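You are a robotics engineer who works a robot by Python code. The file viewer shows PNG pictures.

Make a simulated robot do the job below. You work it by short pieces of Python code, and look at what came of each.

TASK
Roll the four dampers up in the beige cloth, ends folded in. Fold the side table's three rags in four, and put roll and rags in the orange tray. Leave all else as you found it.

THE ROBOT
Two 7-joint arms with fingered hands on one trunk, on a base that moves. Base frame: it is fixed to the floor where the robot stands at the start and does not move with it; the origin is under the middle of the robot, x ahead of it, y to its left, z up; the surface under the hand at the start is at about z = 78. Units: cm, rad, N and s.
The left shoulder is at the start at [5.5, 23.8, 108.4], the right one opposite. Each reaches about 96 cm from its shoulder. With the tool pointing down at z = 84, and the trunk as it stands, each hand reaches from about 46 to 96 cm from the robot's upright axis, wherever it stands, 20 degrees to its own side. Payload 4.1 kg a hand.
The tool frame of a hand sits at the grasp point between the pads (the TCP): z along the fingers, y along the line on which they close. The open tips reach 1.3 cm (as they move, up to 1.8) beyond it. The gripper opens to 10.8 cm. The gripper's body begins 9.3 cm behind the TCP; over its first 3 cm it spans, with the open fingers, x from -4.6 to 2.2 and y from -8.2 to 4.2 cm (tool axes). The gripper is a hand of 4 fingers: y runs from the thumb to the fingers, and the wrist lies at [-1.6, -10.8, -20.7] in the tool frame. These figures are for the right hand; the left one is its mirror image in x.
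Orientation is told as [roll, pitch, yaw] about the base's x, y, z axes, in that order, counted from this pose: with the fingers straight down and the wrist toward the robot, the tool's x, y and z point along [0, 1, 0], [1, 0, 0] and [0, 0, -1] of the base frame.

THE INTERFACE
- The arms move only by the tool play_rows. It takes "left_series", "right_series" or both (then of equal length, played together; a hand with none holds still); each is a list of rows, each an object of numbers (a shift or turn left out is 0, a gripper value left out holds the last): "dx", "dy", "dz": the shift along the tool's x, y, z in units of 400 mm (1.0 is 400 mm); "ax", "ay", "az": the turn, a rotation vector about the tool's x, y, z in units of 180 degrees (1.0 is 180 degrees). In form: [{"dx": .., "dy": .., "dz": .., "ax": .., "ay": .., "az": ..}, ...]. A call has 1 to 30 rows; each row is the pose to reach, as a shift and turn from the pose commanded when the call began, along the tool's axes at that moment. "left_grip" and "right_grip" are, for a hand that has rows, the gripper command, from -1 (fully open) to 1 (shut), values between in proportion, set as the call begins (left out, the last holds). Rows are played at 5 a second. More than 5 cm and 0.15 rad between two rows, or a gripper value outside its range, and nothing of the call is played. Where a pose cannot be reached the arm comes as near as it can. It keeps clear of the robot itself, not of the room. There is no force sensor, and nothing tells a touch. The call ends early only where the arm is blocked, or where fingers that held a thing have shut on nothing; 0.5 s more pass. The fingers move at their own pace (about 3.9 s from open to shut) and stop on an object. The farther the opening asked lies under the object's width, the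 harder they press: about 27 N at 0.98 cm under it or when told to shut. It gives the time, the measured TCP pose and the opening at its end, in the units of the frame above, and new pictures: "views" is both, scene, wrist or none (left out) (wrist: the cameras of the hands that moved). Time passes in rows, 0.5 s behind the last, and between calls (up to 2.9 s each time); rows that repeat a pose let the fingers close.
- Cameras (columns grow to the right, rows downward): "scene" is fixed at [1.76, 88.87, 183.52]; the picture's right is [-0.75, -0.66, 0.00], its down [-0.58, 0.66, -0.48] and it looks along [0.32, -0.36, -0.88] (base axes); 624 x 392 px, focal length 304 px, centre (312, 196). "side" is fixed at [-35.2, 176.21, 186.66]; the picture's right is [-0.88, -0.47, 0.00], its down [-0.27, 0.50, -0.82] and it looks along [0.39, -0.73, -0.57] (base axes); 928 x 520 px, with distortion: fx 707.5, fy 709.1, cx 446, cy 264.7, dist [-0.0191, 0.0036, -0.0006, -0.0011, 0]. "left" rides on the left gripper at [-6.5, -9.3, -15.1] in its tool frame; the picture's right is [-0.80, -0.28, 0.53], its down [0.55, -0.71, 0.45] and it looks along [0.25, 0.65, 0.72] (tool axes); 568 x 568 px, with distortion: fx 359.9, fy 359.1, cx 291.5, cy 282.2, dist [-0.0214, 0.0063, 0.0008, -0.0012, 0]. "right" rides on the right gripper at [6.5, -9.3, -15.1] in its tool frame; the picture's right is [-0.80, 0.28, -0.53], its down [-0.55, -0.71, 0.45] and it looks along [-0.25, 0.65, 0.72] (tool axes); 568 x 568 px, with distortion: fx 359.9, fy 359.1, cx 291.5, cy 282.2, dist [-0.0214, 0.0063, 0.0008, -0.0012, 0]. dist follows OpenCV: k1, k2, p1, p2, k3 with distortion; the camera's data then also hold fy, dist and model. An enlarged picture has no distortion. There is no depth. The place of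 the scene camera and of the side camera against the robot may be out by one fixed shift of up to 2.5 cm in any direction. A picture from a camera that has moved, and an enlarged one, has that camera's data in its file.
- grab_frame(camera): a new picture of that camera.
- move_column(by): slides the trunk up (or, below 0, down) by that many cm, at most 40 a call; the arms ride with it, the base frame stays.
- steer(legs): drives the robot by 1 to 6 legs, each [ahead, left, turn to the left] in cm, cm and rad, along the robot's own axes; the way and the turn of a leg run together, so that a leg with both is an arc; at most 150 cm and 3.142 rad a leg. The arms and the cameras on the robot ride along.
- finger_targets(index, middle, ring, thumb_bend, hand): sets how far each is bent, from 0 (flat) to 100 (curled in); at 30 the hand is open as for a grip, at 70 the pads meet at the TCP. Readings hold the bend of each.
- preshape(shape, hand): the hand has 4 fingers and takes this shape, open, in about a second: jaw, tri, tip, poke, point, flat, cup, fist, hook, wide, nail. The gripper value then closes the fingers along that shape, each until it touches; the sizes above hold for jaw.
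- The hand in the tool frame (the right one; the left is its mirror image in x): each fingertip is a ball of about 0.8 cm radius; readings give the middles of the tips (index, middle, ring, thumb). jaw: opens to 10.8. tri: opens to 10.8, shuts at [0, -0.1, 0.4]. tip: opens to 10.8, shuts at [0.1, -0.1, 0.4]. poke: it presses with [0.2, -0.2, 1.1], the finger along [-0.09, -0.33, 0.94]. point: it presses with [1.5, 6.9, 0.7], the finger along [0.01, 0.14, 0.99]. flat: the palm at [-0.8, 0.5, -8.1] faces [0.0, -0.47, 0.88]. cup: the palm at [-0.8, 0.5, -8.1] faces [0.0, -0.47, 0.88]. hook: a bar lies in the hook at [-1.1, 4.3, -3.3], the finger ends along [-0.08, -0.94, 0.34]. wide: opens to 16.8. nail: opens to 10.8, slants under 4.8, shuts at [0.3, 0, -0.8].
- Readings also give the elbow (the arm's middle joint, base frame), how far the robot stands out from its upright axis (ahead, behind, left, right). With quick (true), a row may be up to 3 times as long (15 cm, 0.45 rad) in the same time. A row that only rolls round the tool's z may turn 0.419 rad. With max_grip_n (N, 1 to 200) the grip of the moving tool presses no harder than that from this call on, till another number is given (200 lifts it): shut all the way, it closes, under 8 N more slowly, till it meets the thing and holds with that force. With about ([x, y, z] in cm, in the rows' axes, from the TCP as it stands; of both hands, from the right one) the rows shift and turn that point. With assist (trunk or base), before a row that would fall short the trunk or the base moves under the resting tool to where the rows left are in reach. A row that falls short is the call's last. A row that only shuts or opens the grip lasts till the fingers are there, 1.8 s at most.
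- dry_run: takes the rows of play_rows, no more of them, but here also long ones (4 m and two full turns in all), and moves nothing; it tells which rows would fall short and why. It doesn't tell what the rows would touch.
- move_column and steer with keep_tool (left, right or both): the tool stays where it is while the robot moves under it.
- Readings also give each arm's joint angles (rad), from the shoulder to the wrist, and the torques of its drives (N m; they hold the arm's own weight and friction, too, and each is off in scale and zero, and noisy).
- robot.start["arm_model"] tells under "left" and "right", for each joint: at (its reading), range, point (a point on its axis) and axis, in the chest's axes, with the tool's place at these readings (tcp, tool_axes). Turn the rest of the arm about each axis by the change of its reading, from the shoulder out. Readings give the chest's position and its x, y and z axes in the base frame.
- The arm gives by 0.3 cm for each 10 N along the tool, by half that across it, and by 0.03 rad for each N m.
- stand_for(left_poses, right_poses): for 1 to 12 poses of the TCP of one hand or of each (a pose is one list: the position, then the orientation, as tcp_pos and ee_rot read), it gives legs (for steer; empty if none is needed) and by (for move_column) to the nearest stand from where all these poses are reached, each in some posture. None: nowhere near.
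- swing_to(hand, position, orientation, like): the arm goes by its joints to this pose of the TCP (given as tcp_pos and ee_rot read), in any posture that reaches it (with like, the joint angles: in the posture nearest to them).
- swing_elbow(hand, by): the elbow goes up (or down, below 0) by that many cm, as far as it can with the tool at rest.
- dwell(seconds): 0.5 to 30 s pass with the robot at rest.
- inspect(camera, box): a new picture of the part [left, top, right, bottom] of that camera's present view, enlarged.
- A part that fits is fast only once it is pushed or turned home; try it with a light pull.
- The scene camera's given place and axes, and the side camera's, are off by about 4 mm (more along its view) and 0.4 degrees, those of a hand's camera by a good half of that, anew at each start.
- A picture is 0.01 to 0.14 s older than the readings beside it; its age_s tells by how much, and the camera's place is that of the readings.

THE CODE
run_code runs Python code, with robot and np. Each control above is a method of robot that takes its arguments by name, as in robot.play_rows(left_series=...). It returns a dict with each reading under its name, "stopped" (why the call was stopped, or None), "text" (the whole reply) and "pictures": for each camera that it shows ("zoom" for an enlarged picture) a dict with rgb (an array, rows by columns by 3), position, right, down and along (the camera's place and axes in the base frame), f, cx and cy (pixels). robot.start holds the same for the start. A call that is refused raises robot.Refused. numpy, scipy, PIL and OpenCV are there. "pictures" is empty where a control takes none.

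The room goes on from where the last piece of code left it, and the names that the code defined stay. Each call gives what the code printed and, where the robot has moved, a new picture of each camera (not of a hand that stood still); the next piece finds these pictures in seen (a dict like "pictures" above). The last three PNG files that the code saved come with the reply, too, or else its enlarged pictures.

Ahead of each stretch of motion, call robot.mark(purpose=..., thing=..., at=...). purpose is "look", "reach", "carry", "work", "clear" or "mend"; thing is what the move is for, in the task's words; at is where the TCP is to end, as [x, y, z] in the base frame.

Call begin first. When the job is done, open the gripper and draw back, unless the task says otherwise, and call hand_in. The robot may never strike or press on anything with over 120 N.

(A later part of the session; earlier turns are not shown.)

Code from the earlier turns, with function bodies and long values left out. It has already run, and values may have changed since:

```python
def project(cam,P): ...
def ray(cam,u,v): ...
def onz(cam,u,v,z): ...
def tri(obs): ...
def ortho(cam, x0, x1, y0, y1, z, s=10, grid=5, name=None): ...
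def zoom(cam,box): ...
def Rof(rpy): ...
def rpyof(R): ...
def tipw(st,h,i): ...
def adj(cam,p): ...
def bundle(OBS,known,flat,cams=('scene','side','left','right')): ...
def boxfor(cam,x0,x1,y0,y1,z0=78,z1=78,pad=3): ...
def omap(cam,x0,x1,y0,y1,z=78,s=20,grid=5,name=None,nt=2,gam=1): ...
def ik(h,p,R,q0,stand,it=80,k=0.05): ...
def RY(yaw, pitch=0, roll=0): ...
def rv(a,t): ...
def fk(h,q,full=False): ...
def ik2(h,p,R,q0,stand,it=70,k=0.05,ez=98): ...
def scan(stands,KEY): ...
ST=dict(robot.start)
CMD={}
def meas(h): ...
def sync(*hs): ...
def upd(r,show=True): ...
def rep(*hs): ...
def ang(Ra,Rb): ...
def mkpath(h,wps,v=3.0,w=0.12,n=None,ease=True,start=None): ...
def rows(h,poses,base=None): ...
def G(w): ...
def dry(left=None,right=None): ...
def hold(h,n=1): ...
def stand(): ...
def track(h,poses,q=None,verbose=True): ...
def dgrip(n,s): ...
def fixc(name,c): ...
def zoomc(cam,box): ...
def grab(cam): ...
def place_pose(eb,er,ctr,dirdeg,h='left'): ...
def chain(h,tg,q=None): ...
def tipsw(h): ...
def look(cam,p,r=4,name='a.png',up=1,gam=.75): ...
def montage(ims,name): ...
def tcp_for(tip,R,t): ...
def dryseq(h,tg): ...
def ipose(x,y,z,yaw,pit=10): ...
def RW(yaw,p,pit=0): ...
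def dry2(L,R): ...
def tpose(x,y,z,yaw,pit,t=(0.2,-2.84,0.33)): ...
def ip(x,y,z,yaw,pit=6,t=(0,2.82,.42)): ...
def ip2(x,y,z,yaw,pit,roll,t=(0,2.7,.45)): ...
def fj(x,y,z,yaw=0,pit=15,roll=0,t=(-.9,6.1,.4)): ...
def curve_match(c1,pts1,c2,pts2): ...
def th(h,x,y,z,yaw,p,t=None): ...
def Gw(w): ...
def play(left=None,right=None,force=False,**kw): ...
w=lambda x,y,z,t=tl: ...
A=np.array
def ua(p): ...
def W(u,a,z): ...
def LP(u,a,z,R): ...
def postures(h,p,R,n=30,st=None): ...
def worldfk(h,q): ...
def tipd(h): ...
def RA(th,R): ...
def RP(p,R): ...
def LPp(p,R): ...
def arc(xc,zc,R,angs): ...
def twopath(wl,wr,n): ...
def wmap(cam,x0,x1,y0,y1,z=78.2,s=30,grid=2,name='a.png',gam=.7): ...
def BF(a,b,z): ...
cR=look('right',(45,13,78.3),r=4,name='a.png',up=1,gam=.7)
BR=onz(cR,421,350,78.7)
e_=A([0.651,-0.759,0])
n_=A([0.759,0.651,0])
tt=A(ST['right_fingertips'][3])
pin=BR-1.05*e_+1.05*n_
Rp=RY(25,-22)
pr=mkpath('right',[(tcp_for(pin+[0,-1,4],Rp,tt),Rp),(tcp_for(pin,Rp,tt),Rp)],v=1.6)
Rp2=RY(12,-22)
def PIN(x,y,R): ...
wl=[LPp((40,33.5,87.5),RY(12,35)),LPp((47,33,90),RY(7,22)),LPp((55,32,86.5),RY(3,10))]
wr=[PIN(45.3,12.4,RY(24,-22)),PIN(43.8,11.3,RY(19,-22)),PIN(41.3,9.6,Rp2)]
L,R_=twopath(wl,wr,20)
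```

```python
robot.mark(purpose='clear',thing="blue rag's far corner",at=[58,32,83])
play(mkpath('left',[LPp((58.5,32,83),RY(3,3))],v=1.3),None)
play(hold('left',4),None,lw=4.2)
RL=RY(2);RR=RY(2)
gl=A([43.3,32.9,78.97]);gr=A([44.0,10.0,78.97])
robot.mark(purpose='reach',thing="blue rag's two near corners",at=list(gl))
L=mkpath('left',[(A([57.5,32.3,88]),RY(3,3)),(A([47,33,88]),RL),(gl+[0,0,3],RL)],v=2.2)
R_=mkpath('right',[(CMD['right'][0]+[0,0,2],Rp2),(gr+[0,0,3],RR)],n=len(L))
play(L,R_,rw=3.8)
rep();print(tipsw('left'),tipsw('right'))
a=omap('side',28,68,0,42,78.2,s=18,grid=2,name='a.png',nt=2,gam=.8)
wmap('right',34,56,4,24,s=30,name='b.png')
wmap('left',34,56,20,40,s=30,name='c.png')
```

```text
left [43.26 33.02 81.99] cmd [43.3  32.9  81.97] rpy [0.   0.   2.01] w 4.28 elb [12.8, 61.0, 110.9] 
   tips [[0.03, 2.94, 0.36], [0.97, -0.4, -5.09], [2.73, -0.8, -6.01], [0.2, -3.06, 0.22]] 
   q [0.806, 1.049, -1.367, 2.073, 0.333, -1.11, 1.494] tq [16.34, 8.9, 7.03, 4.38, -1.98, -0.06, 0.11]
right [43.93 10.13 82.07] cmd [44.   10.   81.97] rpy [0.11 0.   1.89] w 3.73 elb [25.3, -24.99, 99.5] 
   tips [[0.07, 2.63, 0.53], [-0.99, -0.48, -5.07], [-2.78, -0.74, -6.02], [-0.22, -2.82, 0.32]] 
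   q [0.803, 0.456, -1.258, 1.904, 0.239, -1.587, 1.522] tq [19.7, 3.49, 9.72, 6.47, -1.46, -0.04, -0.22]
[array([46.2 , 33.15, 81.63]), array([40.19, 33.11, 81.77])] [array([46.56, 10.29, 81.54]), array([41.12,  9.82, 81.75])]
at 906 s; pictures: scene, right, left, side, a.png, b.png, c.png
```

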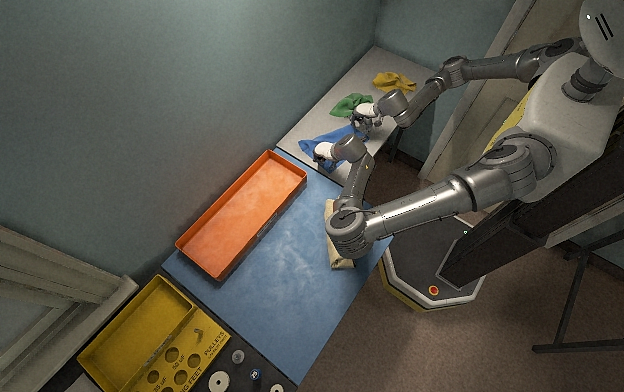

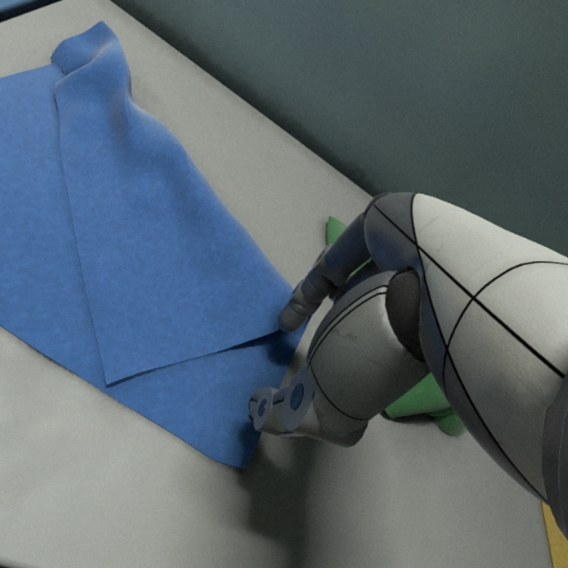

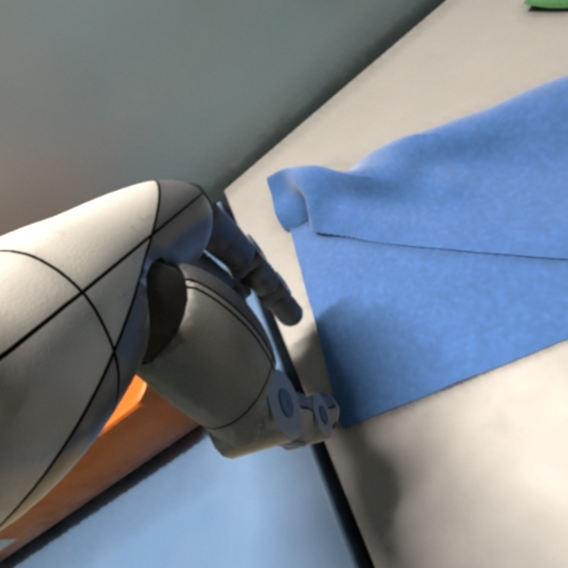

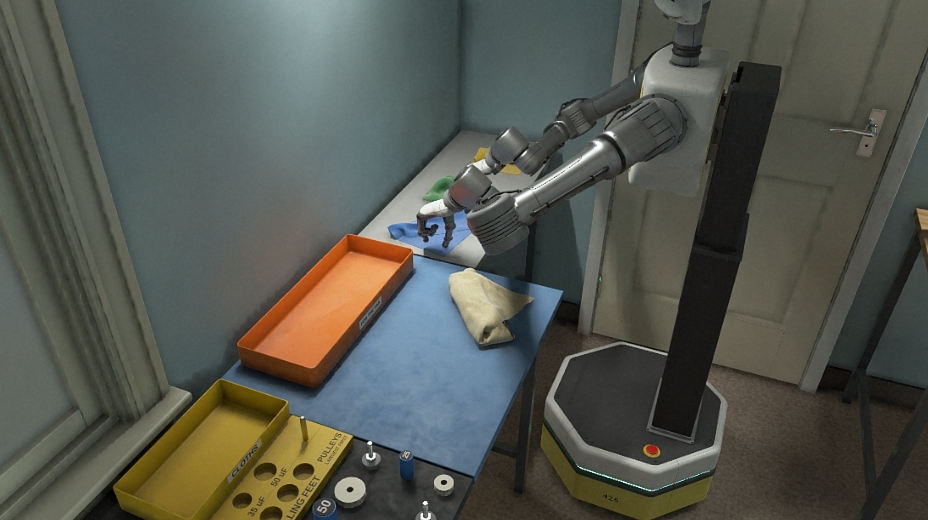

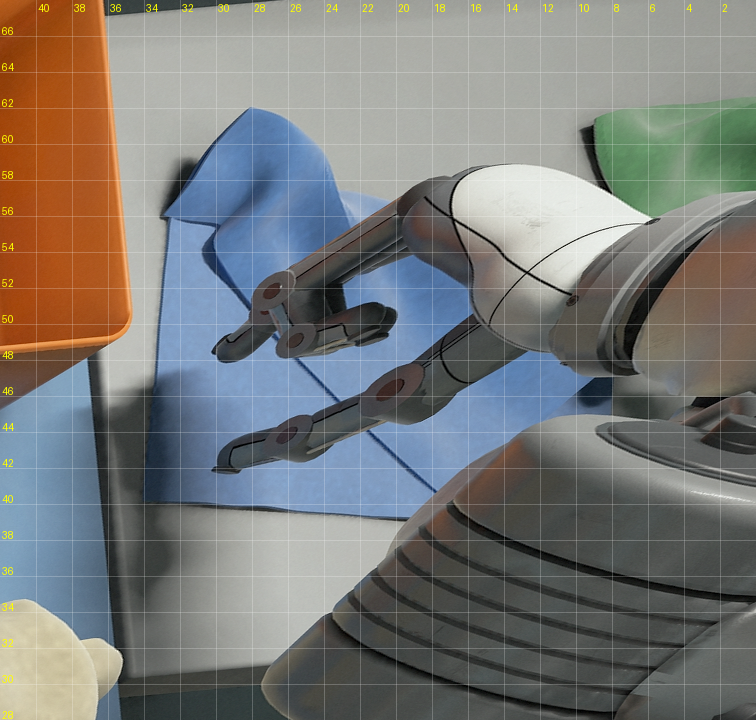

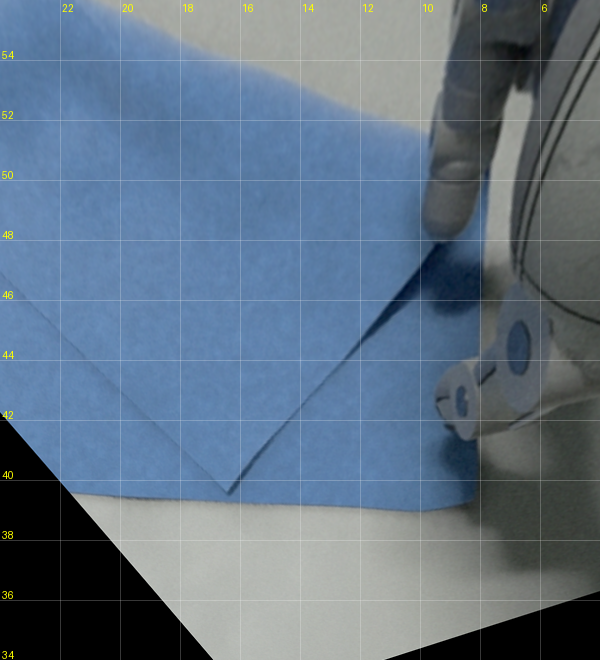

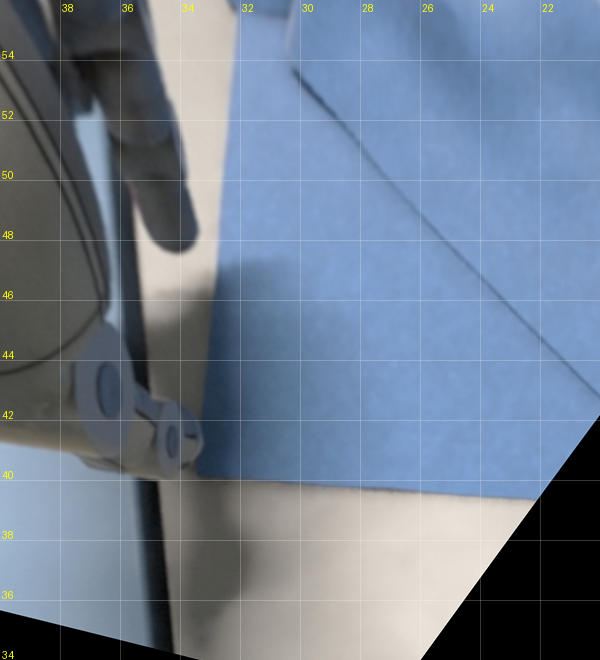

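```python
RL=RY(-5);RR=RY(-5)
gl=A([44.3,31.6,78.97]);gr=A([42.95,9.2,79.02])
robot.mark(purpose='reach',thing="blue rag's two near corners",at=list(gl))
L=mkpath('left',[(gl+[0,0,1.2],RL),(gl,RL)],n=8);R_=mkpath('right',[(gr+[0,0,1.2],RR),(gr,RR)],n=8)
play(L,R_);print(tipsw('left'),tipsw('right'))
play(hold('left',13),hold('right',13),left_grip=1,right_grip=1,max_grip_n=7)
print(tipd('left'),tipd('right'))
robot.mark(purpose='work',thing="blue rag (lift to hang open)",at=list(gl+[0,0,3]))
L=hold('left',2)+mkpath('left',[(gl+[0,0,3],RL)],n=5);R_=hold('right',2)+mkpath('right',[(gr+[0,0,3],RR)],n=5)
play(L,R_,left_grip=1,right_grip=1,max_grip_n=16)
print(tipd('left'),tipd('right'))
look('right',gr+[0,0,2],r=7,name='a.png',gam=.7);look('left',gl+[0,0,2],r=7,name='b.png',gam=.7)
```

```text
[array([47.26, 31.52, 79.02]), array([41.3 , 32.2 , 79.12])] [array([45.44,  9.14, 78.97]), array([40.21,  9.32, 79.  ])]
1.82 1.72
1.5 1.5
at 916 s; pictures: scene, right, left, side, a.png, b.png
```

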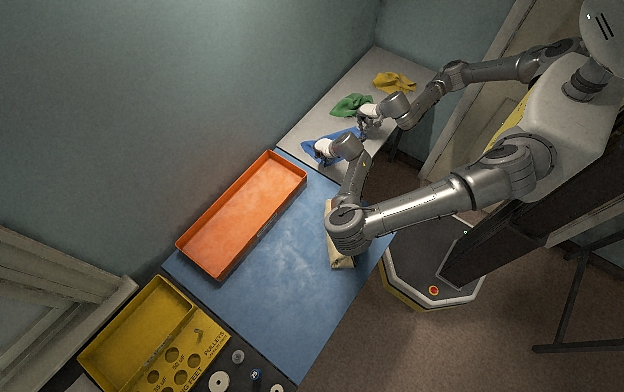

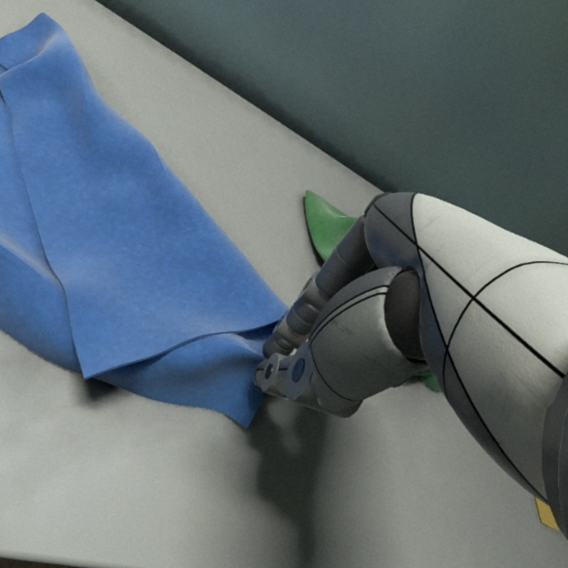

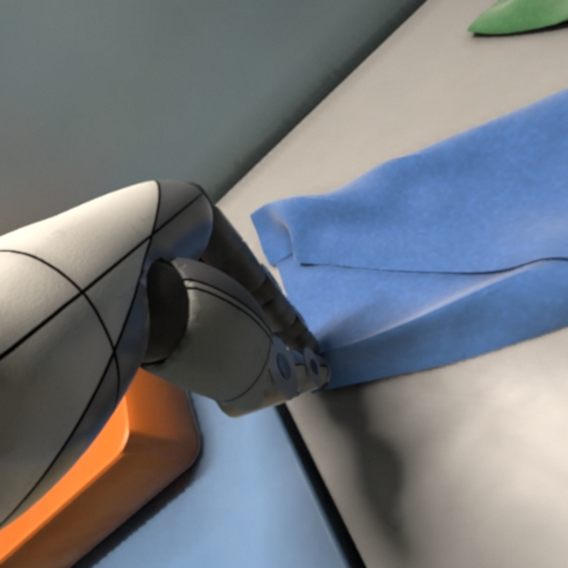

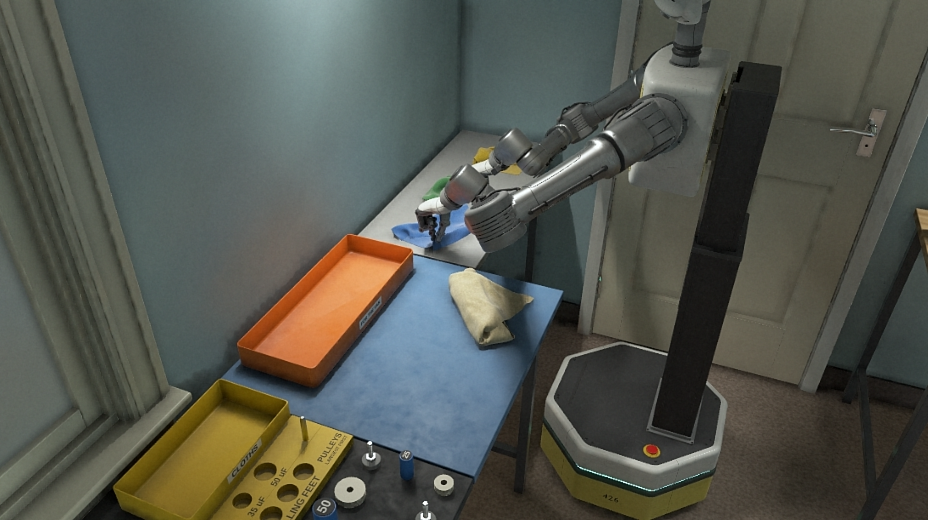

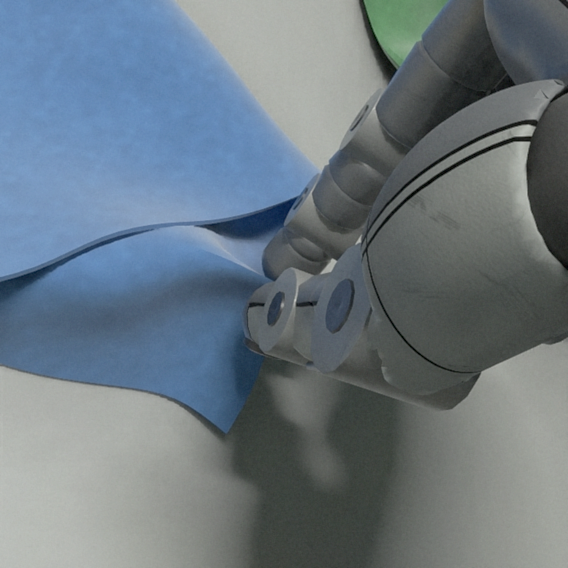

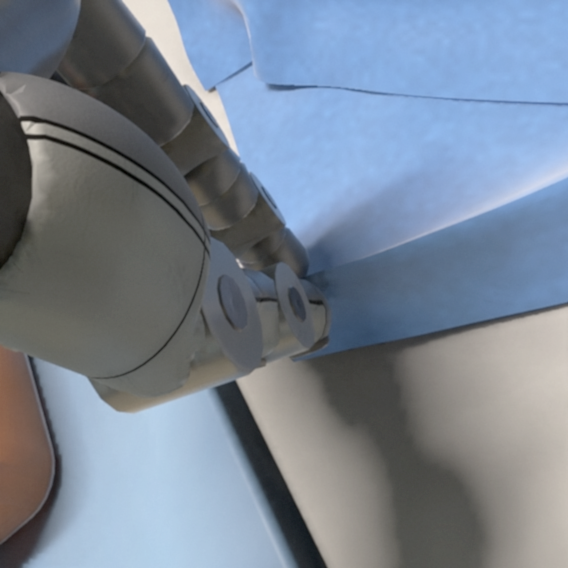

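```python
robot.mark(purpose='work',thing="blue rag (lift to hang open)",at=[38,33,104.5])
R0_=RY(0)
wl=[(A([45,32.3,90]),RY(-3)),(A([43,33,99]),R0_),(A([38,33.2,104.5]),R0_)]
wr=[(A([44.3,9.9,90]),RY(-3)),(A([43,10.7,99]),R0_),(A([38,10.9,104.5]),R0_)]
L,R_=twopath(wl,wr,18);play(L,R_)
print(tipd('left'),tipd('right'));rep()
look('side',(40,22,90),r=18,name='a.png');look('scene',(40,22,90),r=20,name='b.png',up=2)
```

```text
1.42 1.5
left [ 37.93  33.37 104.5 ] cmd [ 38.   33.2 104.5] rpy [-0.23  0.    0.23] w 0.0 elb [10.31, 64.9, 126.4] 
   tips [[-0.22, 0.47, 0.48], [0.89, -0.33, -6.38], [2.71, -0.47, -7.09], [-0.04, -0.94, 0.41]] 
   q [1.152, 1.372, -1.208, 2.51, 0.846, -1.306, 1.461] tq [15.83, 7.64, 6.92, -0.48, -2.08, 0.08, -0.06]
right [ 37.93  10.93 104.56] cmd [ 38.   10.9 104.5] rpy [ 0.11 -0.11  0.11] w 0.0 elb [34.2, -23.8, 119.8] 
   tips [[0.18, 0.31, 0.42], [-0.87, -0.22, -6.42], [-2.64, -0.54, -7.13], [-0.06, -1.17, 0.35]] 
   q [1.34, 0.599, -1.236, 2.337, 0.86, -1.909, 1.923] tq [20.63, 6.54, 11.08, 2.59, -1.33, -0.33, -0.23]
at 920 s; pictures: scene, right, left, side, a.png, b.png
```

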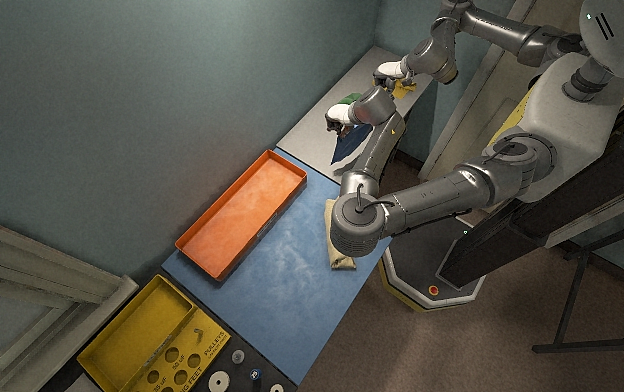

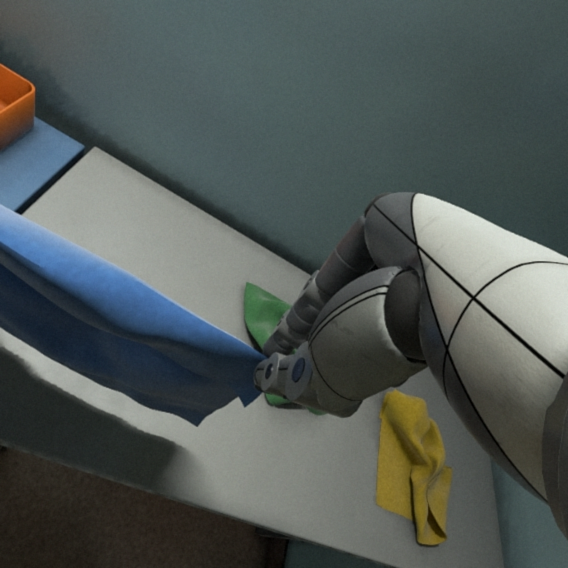

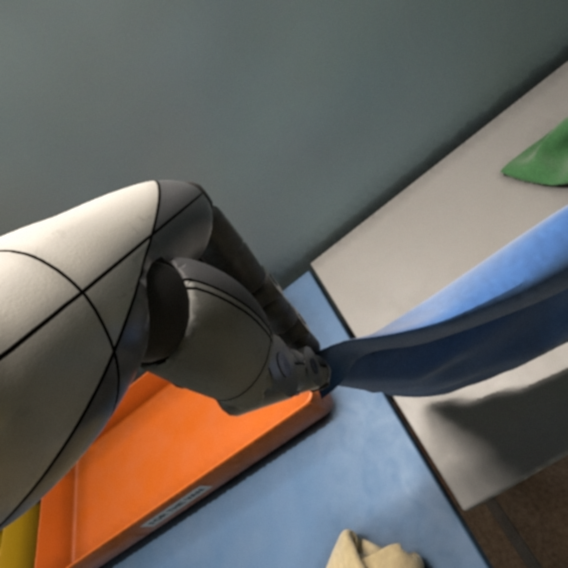

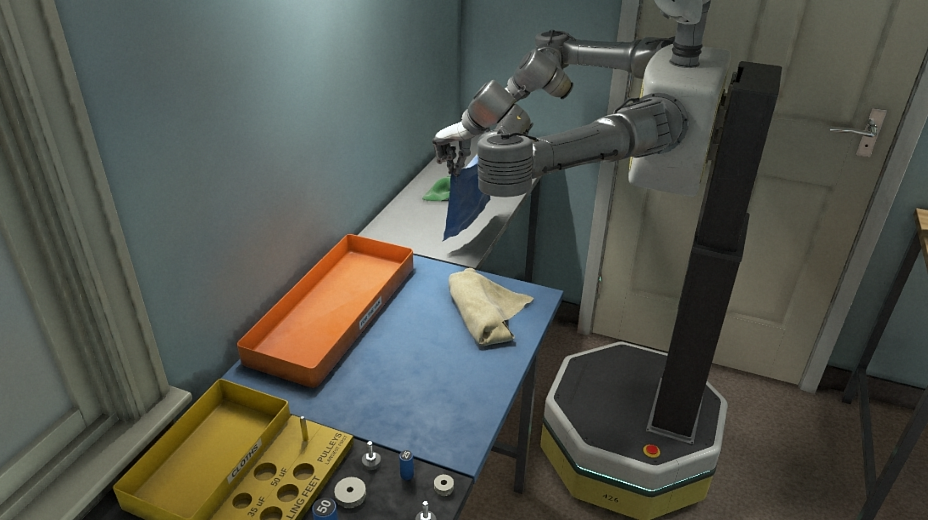

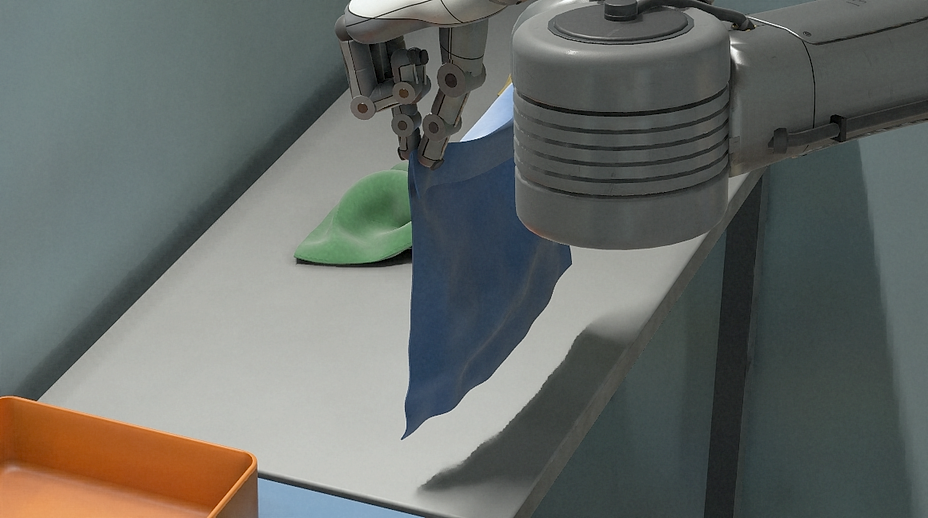

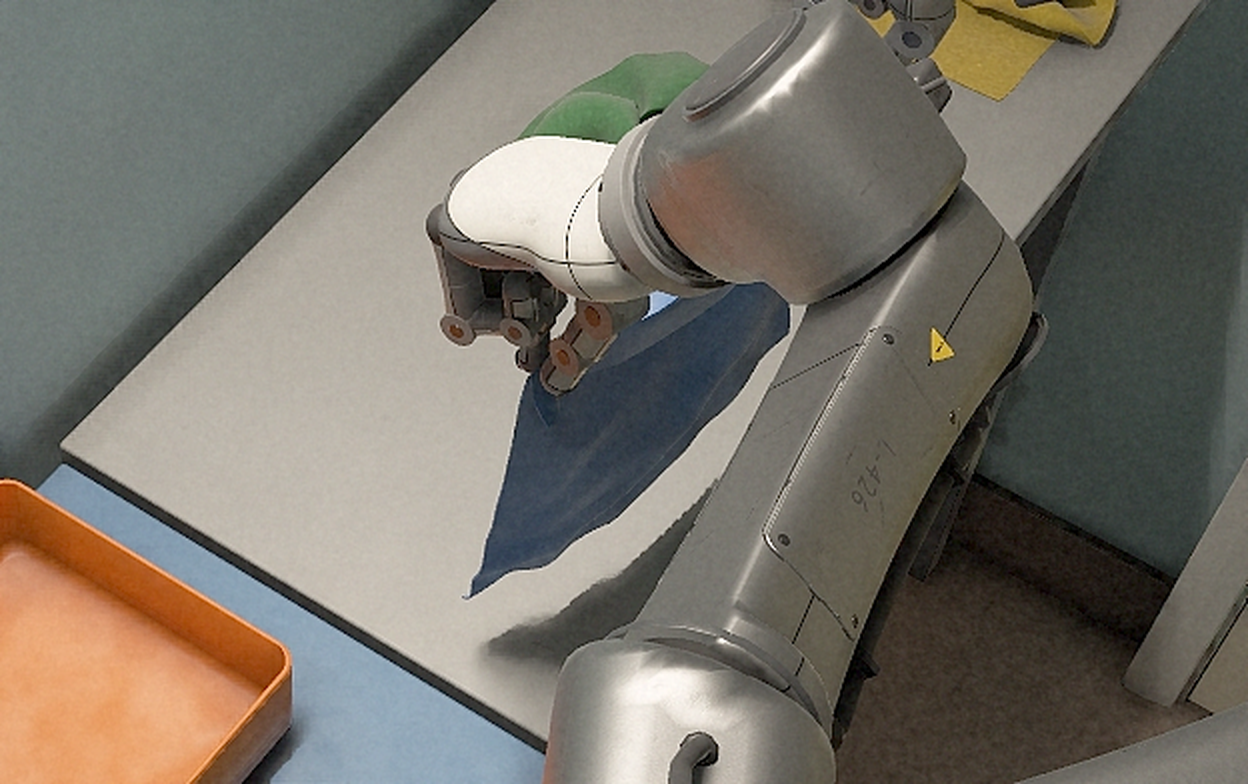

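```python
robot.mark(purpose='carry',thing="blue rag (lay it flat)",at=[56.5,33.4,81])
pts=[(34,103,0,0),(35.5,100,0,0),(39.5,96,0,2),(45,90.5,.1,5),(51,85,.2,8),(56.5,81.2,.3,10)]
wl=[(A([x,33.0+dy,z]),RY(0,p)) for x,z,dy,p in pts];wr=[(A([x,10.7+dy,z]),RY(0,p)) for x,z,dy,p in pts]
L,R_=twopath(wl,wr,26);play(L,R_)
print(tipd('left'),tipd('right'))
a=omap('side',28,68,0,42,78.2,s=18,grid=2,name='a.png',nt=2,gam=.8)
a=omap('scene',28,68,0,42,78.2,s=18,grid=2,name='b.png',nt=2,gam=.8)
```

```text
Traceback (most recent call last):
  File "code326", line 4, in <module>
    L,R_=twopath(wl,wr,26);play(L,R_)
                           ~~~~^^^^^^
  File "code204", line 9, in play
    if 'every row' not in t: raise RuntimeError(t)
                             ^^^^^^^^^^^^^^^^^^^^^
RuntimeError: left hand would fall short: row 2, 3, 4, 5 (row 2: joint 4 at its end (1 is at the shoulder); short by 0.9 cm and 0.0 rad; another posture of the arm reaches the last pose; with assist the robot looks for a place from which the rows are in reach)
at 920 s; pictures: scene, side
```

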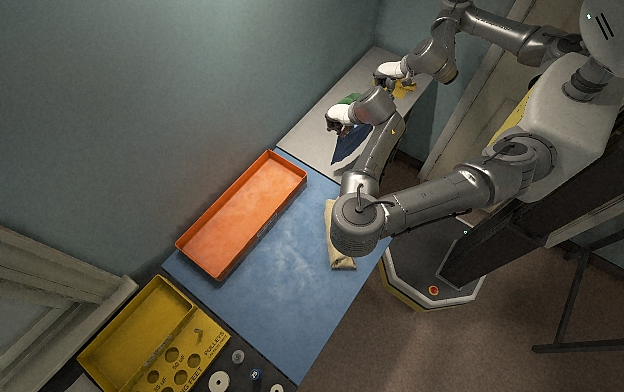

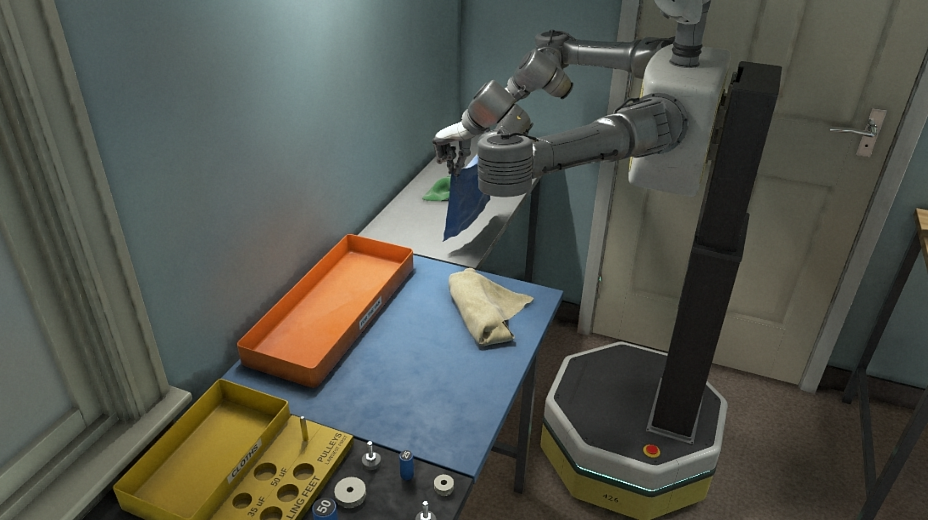

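```python
pts=[(36,102.3,0,8),(37.8,99.8,0,10),(41.5,96,0,10),(46.5,90.5,.1,10),(52,85,.2,10),(56.8,81.2,.3,10)]
wl=[(A([x,33.0+dy,z]),RY(0,p)) for x,z,dy,p in pts];wr=[(A([x,10.7+dy,z]),RY(0,p)) for x,z,dy,p in pts]
L,R_=twopath(wl,wr,26);play(L,R_)
print(tipd('left'),tipd('right'))
a=omap('side',28,68,0,42,78.2,s=18,grid=2,name='a.png',nt=2,gam=.8)
a=omap('scene',28,68,0,42,78.2,s=18,grid=2,name='b.png',nt=2,gam=.8)
```

```text
1.42 1.5
at 927 s; pictures: scene, right, left, side, a.png, b.png
```

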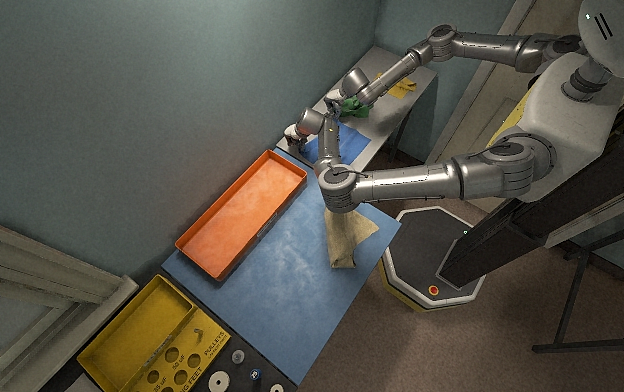

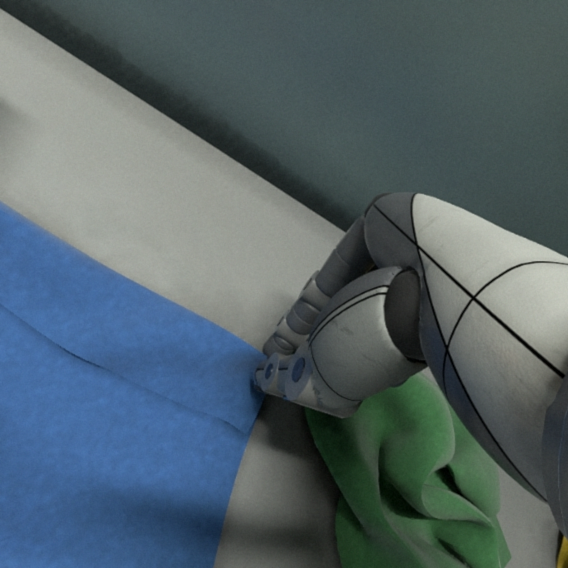

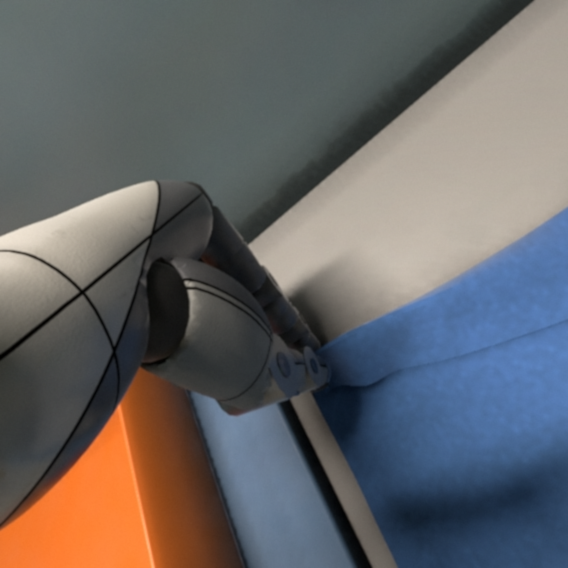

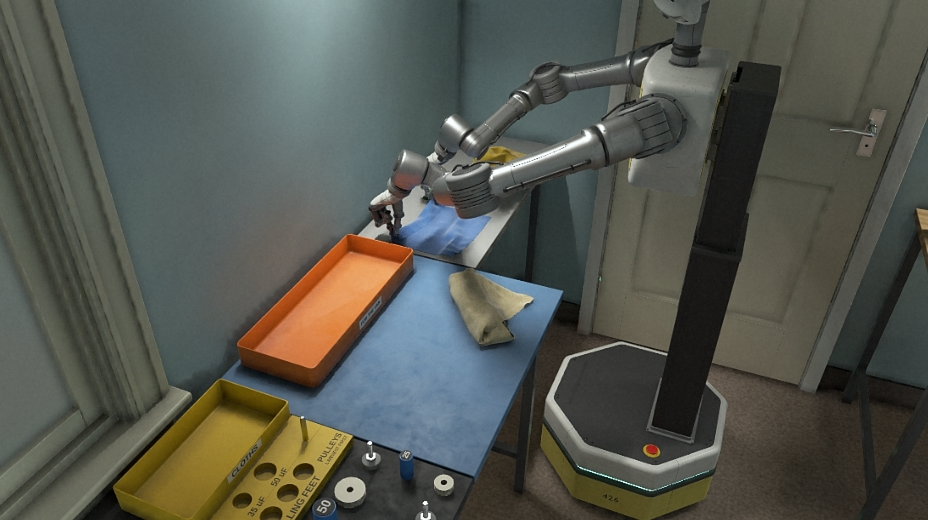

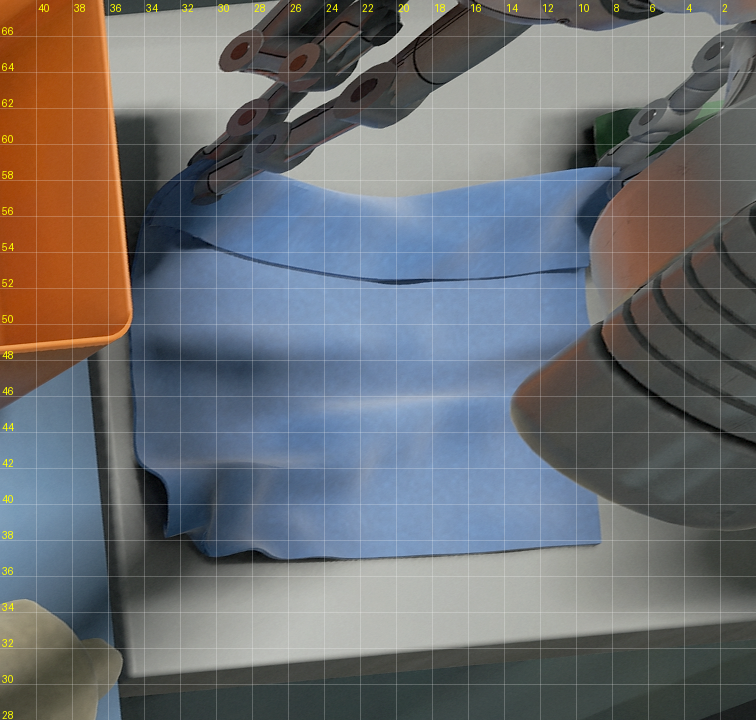

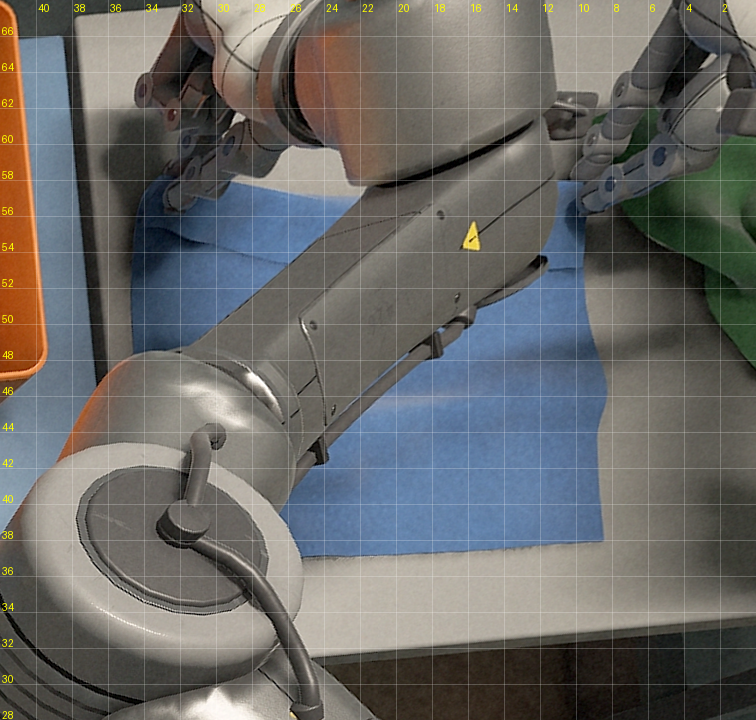

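```python
robot.mark(purpose='clear',thing="blue rag",at=[56,33.3,86])
play(hold('left',4),hold('right',4),lw=3.8,rw=3.8)
robot.mark(purpose='reach',thing="midpoints of the blue rag's side edges",at=[50,33.2,85])
wl=[(A([57,33.4,85]),RY(0,8)),(A([50,33.3,85.5]),RY(0))];wr=[(A([57,11,85]),RY(0,8)),(A([50,10.6,85.5]),RY(0))]
L,R_=twopath(wl,wr,10);play(L,R_)
a=omap('side',28,68,0,42,78.2,s=18,grid=2,name='a.png',nt=2,gam=.8)
wmap('right',34,68,2,36,s=22,name='b.png')
wmap('left',34,68,6,40,s=22,name='c.png')
```

```text
at 931 s; pictures: scene, right, left, side, a.png, b.png, c.png
```

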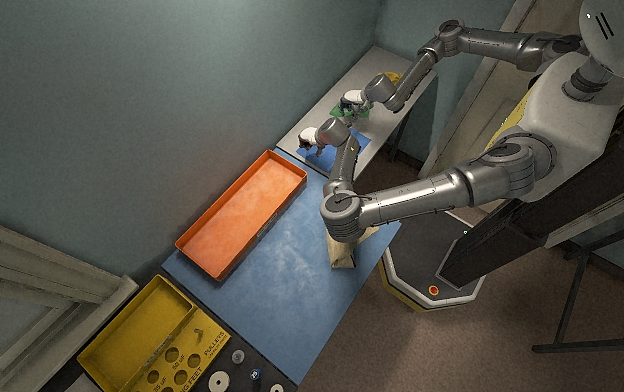

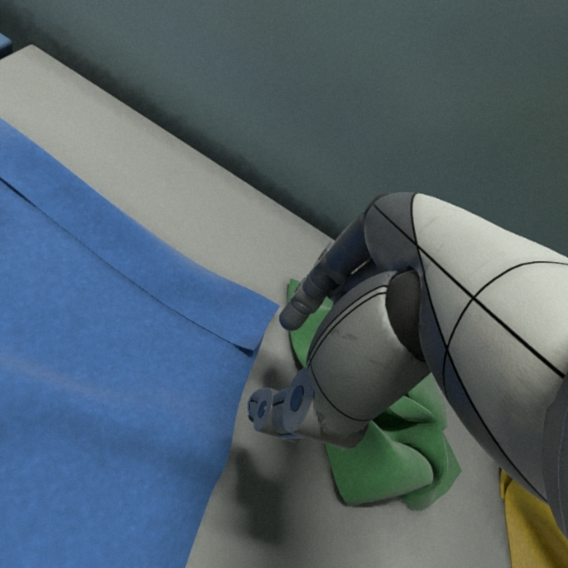

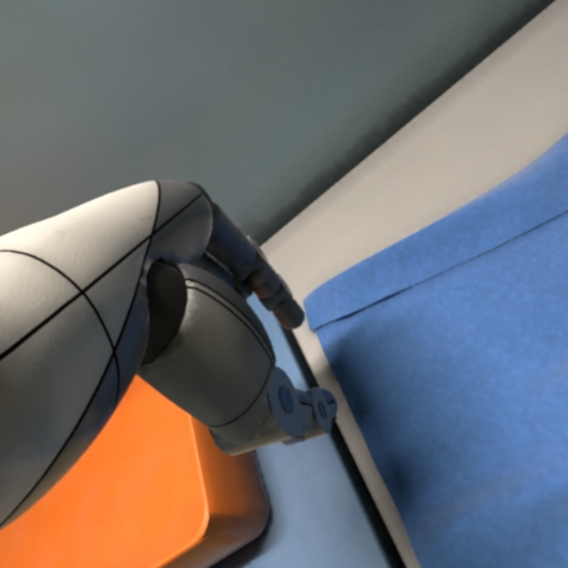

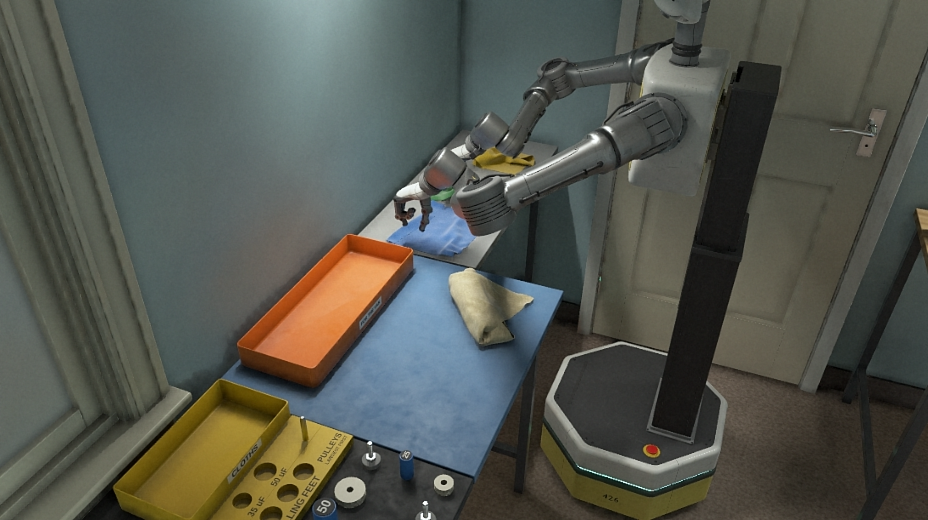

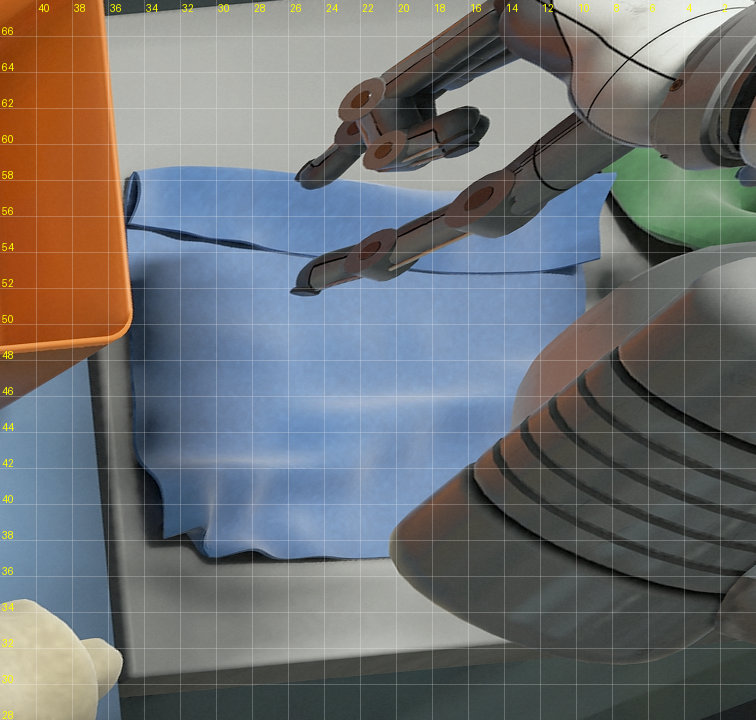

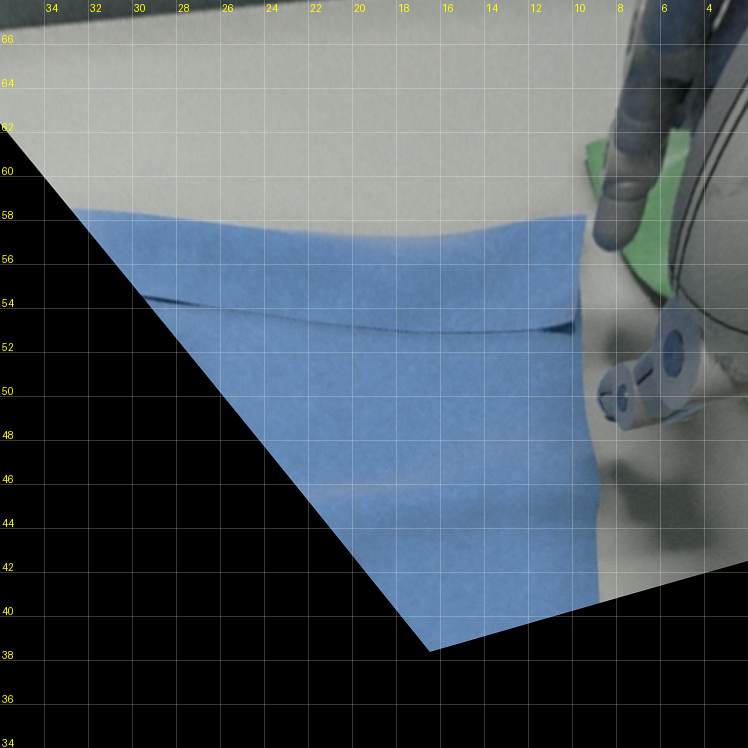

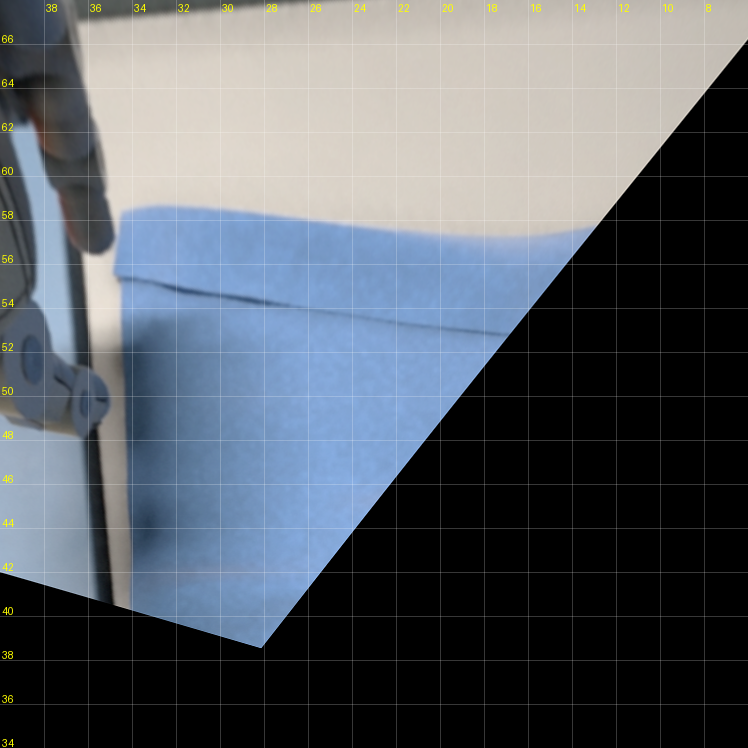

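```python
RL=RY(2);RR=RY(0)
gl=A([49.4,32.9,78.97]);gr=A([50.15,10.75,79.0])
robot.mark(purpose='reach',thing="midpoints of the blue rag's side edges",at=list(gl))
L=mkpath('left',[(gl+[0,0,1.5],RL),(gl,RL)],n=10);R_=mkpath('right',[(gr+[0,0,1.5],RR),(gr,RR)],n=10)
play(L,R_,lw=3.4,rw=3.1);print(tipsw('left'),tipsw('right'))
look('right',gr,r=6,name='c.png',gam=.7)
play(hold('left',12),hold('right',12),left_grip=1,right_grip=1,max_grip_n=7)
print(tipd('left'),tipd('right'))
robot.mark(purpose='work',thing="blue rag (first fold: lift by its middle)",at=list(gl+[0,0,3]))
L=hold('left',2)+mkpath('left',[(gl+[0,0,3],RL)],n=5);R_=hold('right',2)+mkpath('right',[(gr+[0,0,3],RR)],n=5)
play(L,R_,left_grip=1,right_grip=1,max_grip_n=16)
print(tipd('left'),tipd('right'))
look('right',gr+[0,0,2],r=7,name='a.png',gam=.7);look('left',gl+[0,0,2],r=7,name='b.png',gam=.7)
```

```text
[array([51.39, 32.95, 78.99]), array([47.61, 32.97, 79.02])] [array([52.46, 11.  , 78.99]), array([47.65, 10.67, 79.1 ])]
1.74 1.67
1.46 1.48
at 938 s; pictures: scene, right, left, side, c.png, a.png, b.png
```

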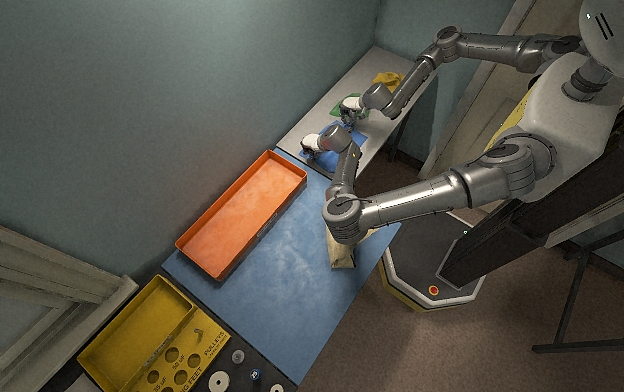

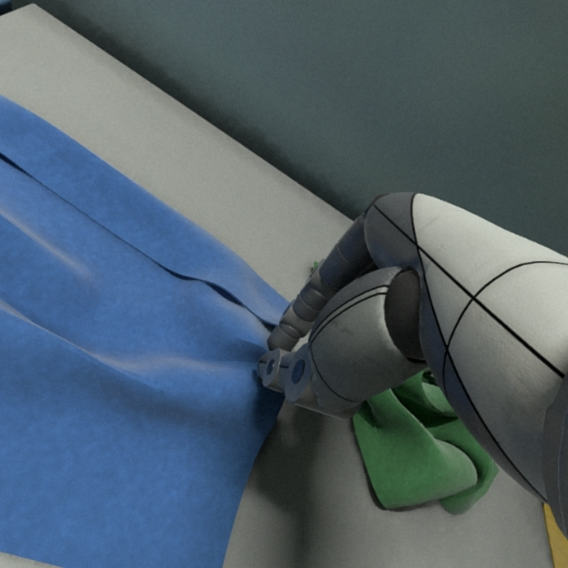

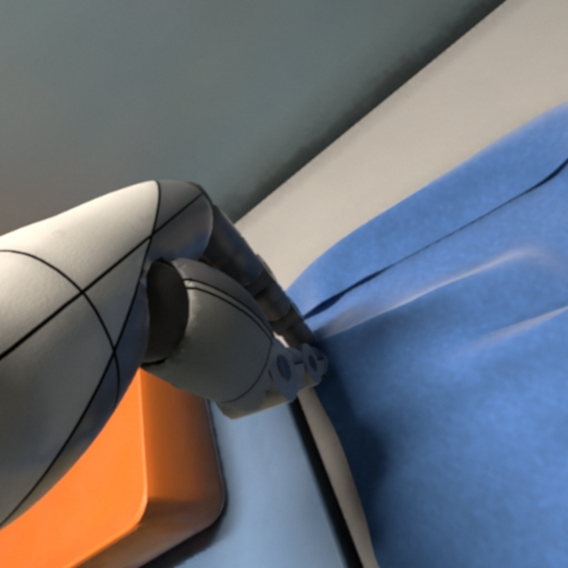

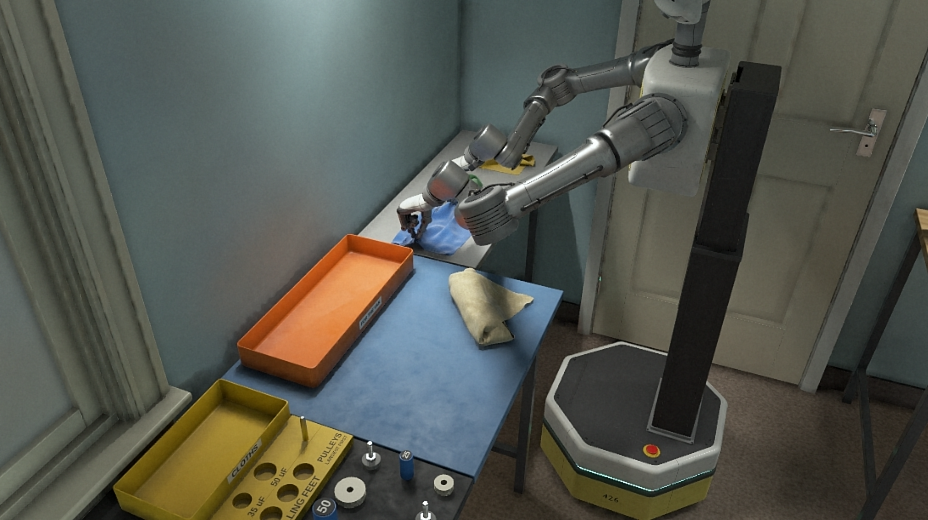

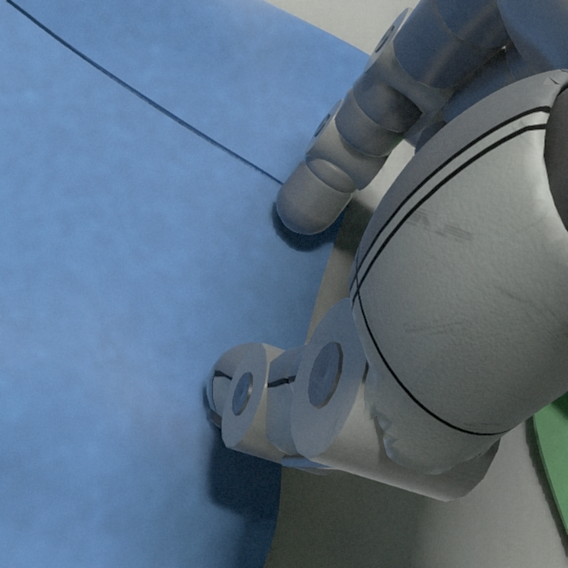

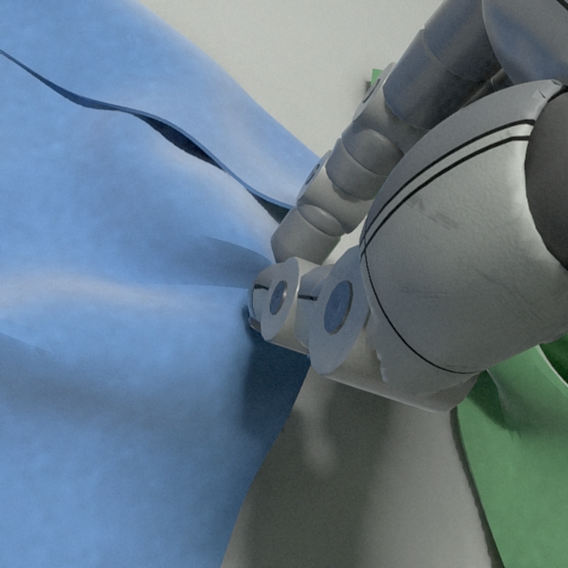

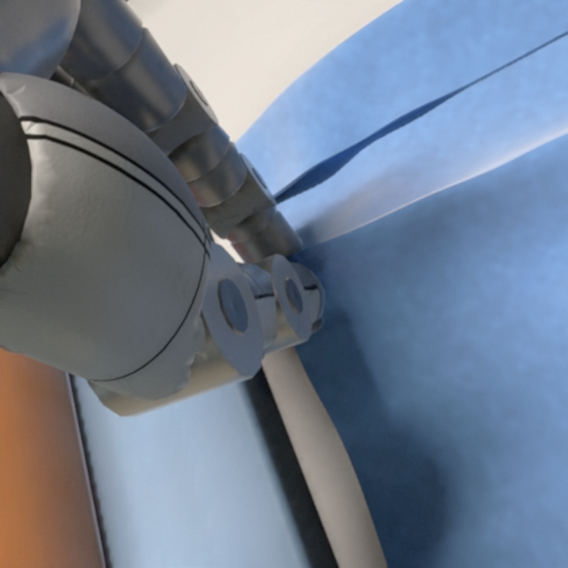

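```python
robot.mark(purpose='work',thing="blue rag (first fold: lift by its middle)",at=[53,33.1,95])
wl=[(A([50.5,33.1,89]),RY(1)),(A([53,33.2,95]),RY(1))];wr=[(A([51,10.65,89]),RY(1)),(A([53.4,10.65,95]),RY(1))]
L,R_=twopath(wl,wr,12);play(L,R_)
print(tipd('left'),tipd('right'))
look('side',(53,24,87),r=12,name='a.png');look('scene',(53,22,87),r=16,name='b.png',up=2)
```

```text
1.35 1.48
at 942 s; pictures: scene, right, left, side, a.png, b.png
```

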